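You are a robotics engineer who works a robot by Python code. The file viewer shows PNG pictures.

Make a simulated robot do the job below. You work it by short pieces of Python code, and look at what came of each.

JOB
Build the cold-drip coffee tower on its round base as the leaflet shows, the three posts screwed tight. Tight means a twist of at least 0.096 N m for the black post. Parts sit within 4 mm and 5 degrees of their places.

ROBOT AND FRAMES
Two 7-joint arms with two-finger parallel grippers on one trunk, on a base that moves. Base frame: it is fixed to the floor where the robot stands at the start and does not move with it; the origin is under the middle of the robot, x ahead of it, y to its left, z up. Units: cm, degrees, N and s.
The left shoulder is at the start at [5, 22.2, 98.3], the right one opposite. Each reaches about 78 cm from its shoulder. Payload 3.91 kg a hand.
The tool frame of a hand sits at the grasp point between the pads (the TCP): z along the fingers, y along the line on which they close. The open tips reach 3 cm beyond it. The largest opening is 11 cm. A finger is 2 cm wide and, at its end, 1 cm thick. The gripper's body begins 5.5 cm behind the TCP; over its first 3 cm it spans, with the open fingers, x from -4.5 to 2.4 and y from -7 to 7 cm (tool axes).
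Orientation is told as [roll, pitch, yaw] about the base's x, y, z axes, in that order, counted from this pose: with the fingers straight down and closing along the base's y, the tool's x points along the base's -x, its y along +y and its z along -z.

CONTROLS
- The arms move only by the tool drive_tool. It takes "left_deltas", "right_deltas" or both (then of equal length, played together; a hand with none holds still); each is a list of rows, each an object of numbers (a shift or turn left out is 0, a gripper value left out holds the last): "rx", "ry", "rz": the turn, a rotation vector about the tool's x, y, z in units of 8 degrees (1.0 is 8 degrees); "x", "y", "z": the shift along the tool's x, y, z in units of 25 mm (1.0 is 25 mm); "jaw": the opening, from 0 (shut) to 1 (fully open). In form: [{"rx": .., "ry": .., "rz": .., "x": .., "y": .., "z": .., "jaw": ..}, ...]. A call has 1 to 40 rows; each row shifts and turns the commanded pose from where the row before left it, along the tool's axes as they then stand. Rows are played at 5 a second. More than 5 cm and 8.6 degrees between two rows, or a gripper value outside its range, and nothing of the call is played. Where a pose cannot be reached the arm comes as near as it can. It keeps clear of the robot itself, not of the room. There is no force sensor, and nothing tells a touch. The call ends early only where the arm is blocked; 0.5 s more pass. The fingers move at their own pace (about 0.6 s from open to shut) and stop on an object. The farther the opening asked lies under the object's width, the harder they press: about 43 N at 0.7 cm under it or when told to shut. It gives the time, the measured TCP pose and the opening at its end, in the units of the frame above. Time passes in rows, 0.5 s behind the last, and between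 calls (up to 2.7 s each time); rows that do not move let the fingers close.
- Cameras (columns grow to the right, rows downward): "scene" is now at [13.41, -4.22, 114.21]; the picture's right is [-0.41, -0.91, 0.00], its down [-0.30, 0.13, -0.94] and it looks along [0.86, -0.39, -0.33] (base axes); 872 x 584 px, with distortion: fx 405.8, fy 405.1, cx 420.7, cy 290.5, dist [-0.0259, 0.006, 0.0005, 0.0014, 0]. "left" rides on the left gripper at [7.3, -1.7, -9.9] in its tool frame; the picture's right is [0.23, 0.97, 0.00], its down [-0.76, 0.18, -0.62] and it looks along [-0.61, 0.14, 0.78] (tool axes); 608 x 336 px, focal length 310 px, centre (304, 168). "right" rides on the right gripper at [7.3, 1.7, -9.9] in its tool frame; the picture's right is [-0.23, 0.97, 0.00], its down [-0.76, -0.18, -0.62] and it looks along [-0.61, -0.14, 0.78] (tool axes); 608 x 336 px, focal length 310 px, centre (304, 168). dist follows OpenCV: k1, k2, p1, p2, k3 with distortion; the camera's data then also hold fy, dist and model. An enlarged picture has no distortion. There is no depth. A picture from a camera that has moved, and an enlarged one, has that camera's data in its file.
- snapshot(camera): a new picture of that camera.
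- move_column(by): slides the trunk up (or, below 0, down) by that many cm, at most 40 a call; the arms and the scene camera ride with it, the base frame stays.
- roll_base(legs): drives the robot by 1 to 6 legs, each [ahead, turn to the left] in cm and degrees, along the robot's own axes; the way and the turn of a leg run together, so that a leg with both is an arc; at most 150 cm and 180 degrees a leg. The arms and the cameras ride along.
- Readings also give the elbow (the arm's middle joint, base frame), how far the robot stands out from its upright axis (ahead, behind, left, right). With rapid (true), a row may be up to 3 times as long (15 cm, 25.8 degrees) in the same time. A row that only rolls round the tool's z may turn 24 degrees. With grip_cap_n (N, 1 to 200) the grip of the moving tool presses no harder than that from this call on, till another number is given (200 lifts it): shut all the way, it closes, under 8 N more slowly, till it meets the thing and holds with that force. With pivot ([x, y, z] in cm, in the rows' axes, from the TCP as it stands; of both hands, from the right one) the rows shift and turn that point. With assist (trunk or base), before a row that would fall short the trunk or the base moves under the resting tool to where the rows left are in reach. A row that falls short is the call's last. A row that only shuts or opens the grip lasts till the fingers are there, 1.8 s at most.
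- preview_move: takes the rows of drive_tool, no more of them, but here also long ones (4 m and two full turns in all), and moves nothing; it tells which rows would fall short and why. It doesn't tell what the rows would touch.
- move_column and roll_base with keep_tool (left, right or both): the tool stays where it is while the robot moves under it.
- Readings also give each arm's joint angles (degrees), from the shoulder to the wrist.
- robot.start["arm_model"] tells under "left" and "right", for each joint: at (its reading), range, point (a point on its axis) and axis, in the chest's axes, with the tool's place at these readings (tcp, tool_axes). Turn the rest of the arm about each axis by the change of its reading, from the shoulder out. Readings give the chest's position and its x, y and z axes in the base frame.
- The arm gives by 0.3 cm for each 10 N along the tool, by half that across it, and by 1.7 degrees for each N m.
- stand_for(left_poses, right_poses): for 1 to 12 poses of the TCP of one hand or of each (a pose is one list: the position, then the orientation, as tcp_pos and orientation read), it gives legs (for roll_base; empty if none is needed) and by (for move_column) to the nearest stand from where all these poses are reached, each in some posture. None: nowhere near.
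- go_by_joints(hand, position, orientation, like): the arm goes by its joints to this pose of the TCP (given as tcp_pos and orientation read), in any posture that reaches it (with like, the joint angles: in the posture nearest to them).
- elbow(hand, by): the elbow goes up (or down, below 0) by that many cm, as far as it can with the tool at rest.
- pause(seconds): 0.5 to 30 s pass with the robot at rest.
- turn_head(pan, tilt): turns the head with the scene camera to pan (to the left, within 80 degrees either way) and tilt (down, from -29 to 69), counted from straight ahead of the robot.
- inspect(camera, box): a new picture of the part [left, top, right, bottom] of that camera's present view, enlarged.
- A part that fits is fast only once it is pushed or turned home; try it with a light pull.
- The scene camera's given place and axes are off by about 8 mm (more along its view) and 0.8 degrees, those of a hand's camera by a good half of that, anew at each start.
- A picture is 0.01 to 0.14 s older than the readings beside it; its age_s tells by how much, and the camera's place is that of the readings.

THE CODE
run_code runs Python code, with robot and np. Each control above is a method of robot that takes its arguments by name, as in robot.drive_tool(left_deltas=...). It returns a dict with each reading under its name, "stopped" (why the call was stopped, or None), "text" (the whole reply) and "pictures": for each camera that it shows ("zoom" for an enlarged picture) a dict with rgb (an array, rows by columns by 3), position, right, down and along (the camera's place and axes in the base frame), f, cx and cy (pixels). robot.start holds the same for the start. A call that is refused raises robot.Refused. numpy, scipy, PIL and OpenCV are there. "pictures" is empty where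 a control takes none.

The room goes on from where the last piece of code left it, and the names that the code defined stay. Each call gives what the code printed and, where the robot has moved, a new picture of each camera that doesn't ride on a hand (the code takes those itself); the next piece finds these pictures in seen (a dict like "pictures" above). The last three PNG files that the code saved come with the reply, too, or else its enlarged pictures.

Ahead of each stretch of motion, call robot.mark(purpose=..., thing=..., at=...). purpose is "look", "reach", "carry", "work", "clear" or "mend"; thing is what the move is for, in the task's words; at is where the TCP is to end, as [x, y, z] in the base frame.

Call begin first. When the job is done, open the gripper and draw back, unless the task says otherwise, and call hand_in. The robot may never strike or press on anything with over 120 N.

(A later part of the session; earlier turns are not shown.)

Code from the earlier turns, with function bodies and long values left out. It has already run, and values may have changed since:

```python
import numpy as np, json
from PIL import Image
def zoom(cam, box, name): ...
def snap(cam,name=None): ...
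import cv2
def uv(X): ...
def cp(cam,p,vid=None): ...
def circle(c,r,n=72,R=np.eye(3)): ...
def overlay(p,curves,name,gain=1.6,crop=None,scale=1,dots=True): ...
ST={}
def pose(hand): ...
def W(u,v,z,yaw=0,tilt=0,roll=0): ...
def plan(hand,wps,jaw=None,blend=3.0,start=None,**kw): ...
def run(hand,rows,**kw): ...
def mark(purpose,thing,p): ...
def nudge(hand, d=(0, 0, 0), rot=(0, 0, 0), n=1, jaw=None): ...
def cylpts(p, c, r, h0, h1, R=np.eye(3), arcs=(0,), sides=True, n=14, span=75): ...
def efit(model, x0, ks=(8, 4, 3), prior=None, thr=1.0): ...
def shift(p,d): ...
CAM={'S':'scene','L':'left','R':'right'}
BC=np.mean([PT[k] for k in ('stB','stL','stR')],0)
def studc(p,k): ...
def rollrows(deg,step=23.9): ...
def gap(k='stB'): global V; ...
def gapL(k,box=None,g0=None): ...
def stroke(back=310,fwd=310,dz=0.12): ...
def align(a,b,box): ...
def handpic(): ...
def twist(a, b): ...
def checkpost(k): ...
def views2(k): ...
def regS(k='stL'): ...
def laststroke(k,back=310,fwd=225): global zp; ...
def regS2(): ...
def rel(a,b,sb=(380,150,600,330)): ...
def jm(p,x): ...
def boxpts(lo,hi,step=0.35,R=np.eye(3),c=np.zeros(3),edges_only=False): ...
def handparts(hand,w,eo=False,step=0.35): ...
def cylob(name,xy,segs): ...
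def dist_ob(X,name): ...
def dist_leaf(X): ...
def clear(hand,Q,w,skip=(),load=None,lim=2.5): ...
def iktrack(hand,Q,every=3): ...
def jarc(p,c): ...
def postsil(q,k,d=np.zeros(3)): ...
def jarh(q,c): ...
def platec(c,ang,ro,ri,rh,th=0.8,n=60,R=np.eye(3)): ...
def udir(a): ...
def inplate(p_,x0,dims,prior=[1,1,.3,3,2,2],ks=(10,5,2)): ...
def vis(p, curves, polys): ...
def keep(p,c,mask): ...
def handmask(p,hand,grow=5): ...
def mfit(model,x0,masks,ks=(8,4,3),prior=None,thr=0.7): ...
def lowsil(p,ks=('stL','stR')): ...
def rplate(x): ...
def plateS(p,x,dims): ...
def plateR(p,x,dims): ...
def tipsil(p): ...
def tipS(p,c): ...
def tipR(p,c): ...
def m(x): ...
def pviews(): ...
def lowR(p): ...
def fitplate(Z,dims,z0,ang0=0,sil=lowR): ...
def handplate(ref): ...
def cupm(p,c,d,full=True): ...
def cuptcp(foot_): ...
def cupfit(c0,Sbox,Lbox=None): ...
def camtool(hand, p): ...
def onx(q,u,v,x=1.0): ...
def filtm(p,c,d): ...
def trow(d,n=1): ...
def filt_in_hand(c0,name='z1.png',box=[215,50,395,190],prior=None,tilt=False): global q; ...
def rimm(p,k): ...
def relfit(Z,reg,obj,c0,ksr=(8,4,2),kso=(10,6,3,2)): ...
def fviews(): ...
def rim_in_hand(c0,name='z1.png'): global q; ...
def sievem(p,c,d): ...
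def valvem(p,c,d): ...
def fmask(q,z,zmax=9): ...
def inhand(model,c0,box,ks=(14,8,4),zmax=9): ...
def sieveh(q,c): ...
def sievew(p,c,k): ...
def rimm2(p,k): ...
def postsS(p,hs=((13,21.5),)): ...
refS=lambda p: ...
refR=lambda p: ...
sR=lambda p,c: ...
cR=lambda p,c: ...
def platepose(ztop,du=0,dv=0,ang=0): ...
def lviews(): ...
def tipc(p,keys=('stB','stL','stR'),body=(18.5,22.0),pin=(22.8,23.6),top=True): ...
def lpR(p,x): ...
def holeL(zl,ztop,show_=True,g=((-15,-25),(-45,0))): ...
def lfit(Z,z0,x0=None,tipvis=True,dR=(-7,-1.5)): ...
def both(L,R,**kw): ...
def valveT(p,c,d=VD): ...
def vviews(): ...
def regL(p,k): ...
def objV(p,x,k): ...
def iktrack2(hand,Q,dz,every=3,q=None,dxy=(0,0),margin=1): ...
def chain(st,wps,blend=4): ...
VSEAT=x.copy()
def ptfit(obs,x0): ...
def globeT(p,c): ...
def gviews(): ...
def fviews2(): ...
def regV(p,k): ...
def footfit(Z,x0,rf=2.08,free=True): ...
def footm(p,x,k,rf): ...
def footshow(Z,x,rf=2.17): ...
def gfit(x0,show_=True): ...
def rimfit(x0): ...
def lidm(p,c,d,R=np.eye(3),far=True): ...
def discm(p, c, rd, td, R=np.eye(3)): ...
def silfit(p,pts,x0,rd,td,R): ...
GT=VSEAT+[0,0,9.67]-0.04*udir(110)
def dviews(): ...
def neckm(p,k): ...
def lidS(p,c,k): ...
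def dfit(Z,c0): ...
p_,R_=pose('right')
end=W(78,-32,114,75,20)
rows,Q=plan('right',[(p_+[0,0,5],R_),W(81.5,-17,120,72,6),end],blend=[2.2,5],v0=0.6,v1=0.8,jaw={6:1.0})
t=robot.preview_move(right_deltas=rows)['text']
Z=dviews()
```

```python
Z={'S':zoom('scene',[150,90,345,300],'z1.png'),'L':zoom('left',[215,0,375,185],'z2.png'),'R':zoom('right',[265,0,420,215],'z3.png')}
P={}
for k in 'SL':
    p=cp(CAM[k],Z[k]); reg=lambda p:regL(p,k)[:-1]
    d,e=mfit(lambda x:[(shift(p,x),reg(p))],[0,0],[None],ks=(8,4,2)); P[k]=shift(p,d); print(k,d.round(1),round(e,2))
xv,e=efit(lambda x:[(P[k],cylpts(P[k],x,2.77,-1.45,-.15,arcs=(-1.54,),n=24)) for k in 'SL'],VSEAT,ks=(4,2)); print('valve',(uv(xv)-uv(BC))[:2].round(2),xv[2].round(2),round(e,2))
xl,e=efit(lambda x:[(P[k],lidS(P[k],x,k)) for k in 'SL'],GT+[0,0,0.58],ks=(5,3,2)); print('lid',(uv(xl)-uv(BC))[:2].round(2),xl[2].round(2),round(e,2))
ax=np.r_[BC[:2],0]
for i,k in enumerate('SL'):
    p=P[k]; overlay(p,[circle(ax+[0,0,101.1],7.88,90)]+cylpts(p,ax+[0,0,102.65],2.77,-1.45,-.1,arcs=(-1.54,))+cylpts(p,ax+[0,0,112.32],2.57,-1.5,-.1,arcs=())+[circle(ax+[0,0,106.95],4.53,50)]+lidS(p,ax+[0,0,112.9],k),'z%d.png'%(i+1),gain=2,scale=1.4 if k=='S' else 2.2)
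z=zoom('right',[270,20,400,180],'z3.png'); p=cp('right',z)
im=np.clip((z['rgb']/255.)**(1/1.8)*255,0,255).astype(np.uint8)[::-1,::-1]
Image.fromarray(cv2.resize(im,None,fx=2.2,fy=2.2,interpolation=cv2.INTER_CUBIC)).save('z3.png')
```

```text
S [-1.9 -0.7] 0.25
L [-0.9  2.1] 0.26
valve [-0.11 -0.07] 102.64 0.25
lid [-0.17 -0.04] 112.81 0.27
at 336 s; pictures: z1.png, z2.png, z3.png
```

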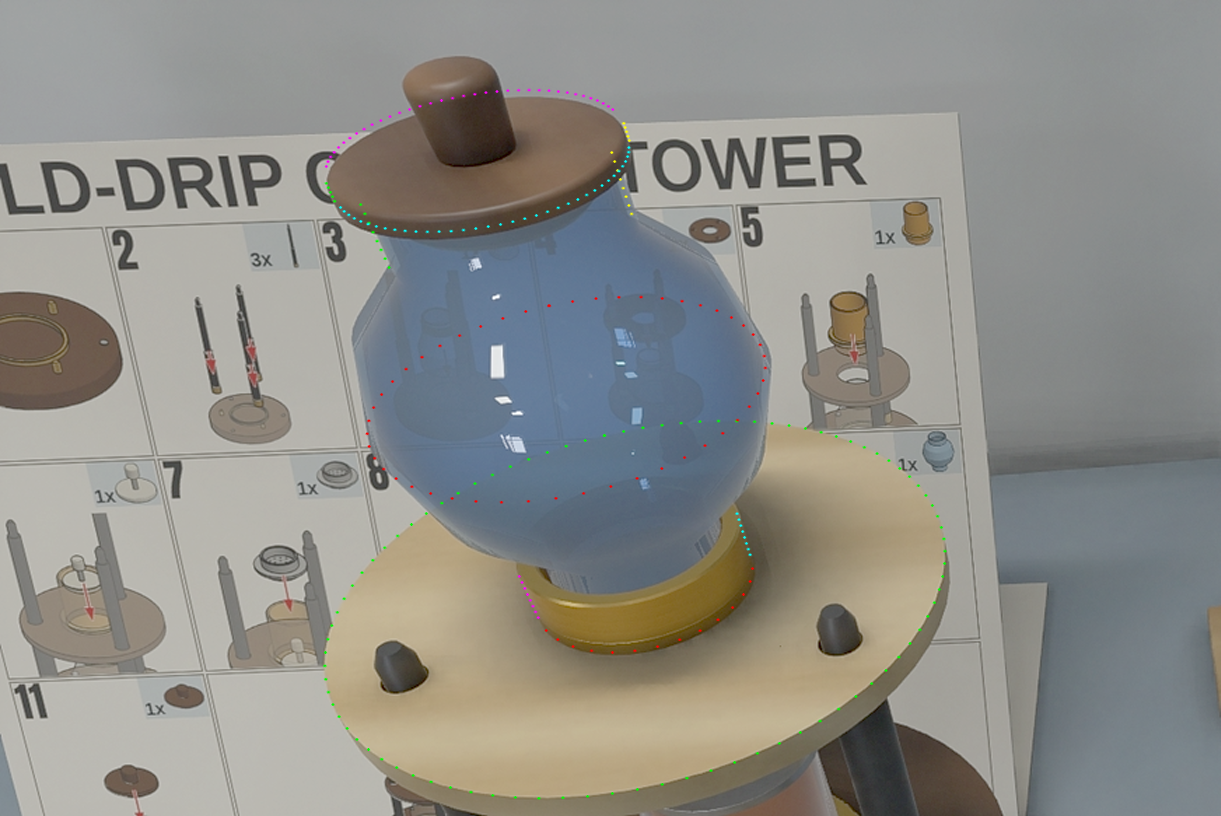

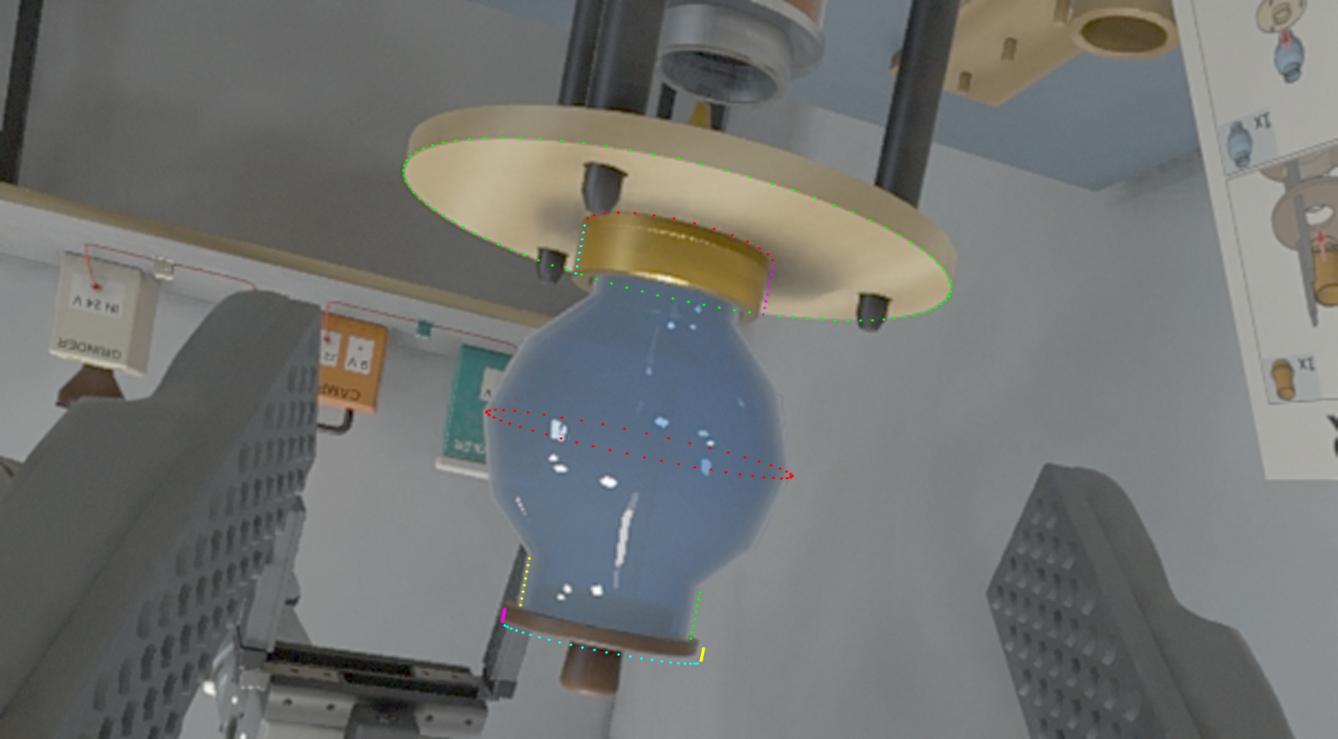

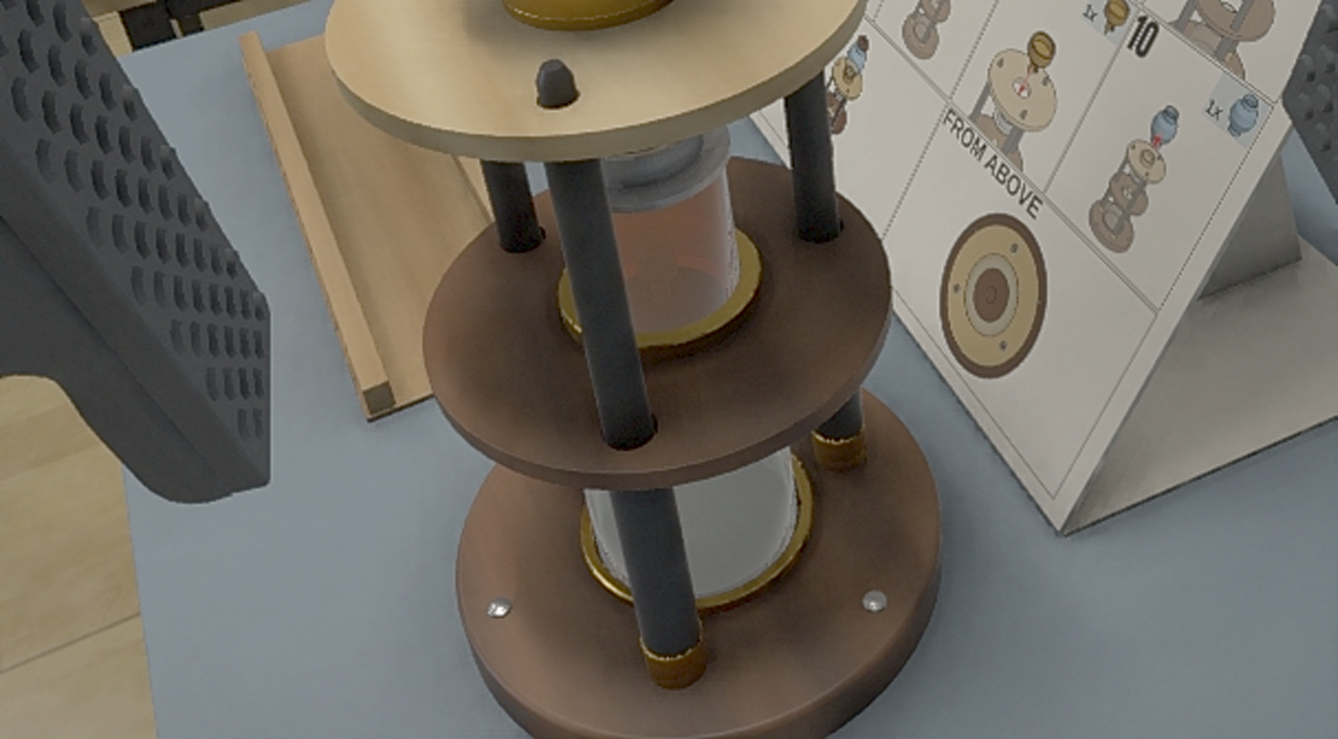

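Request:
hand_in()

```text
Handed in.
```

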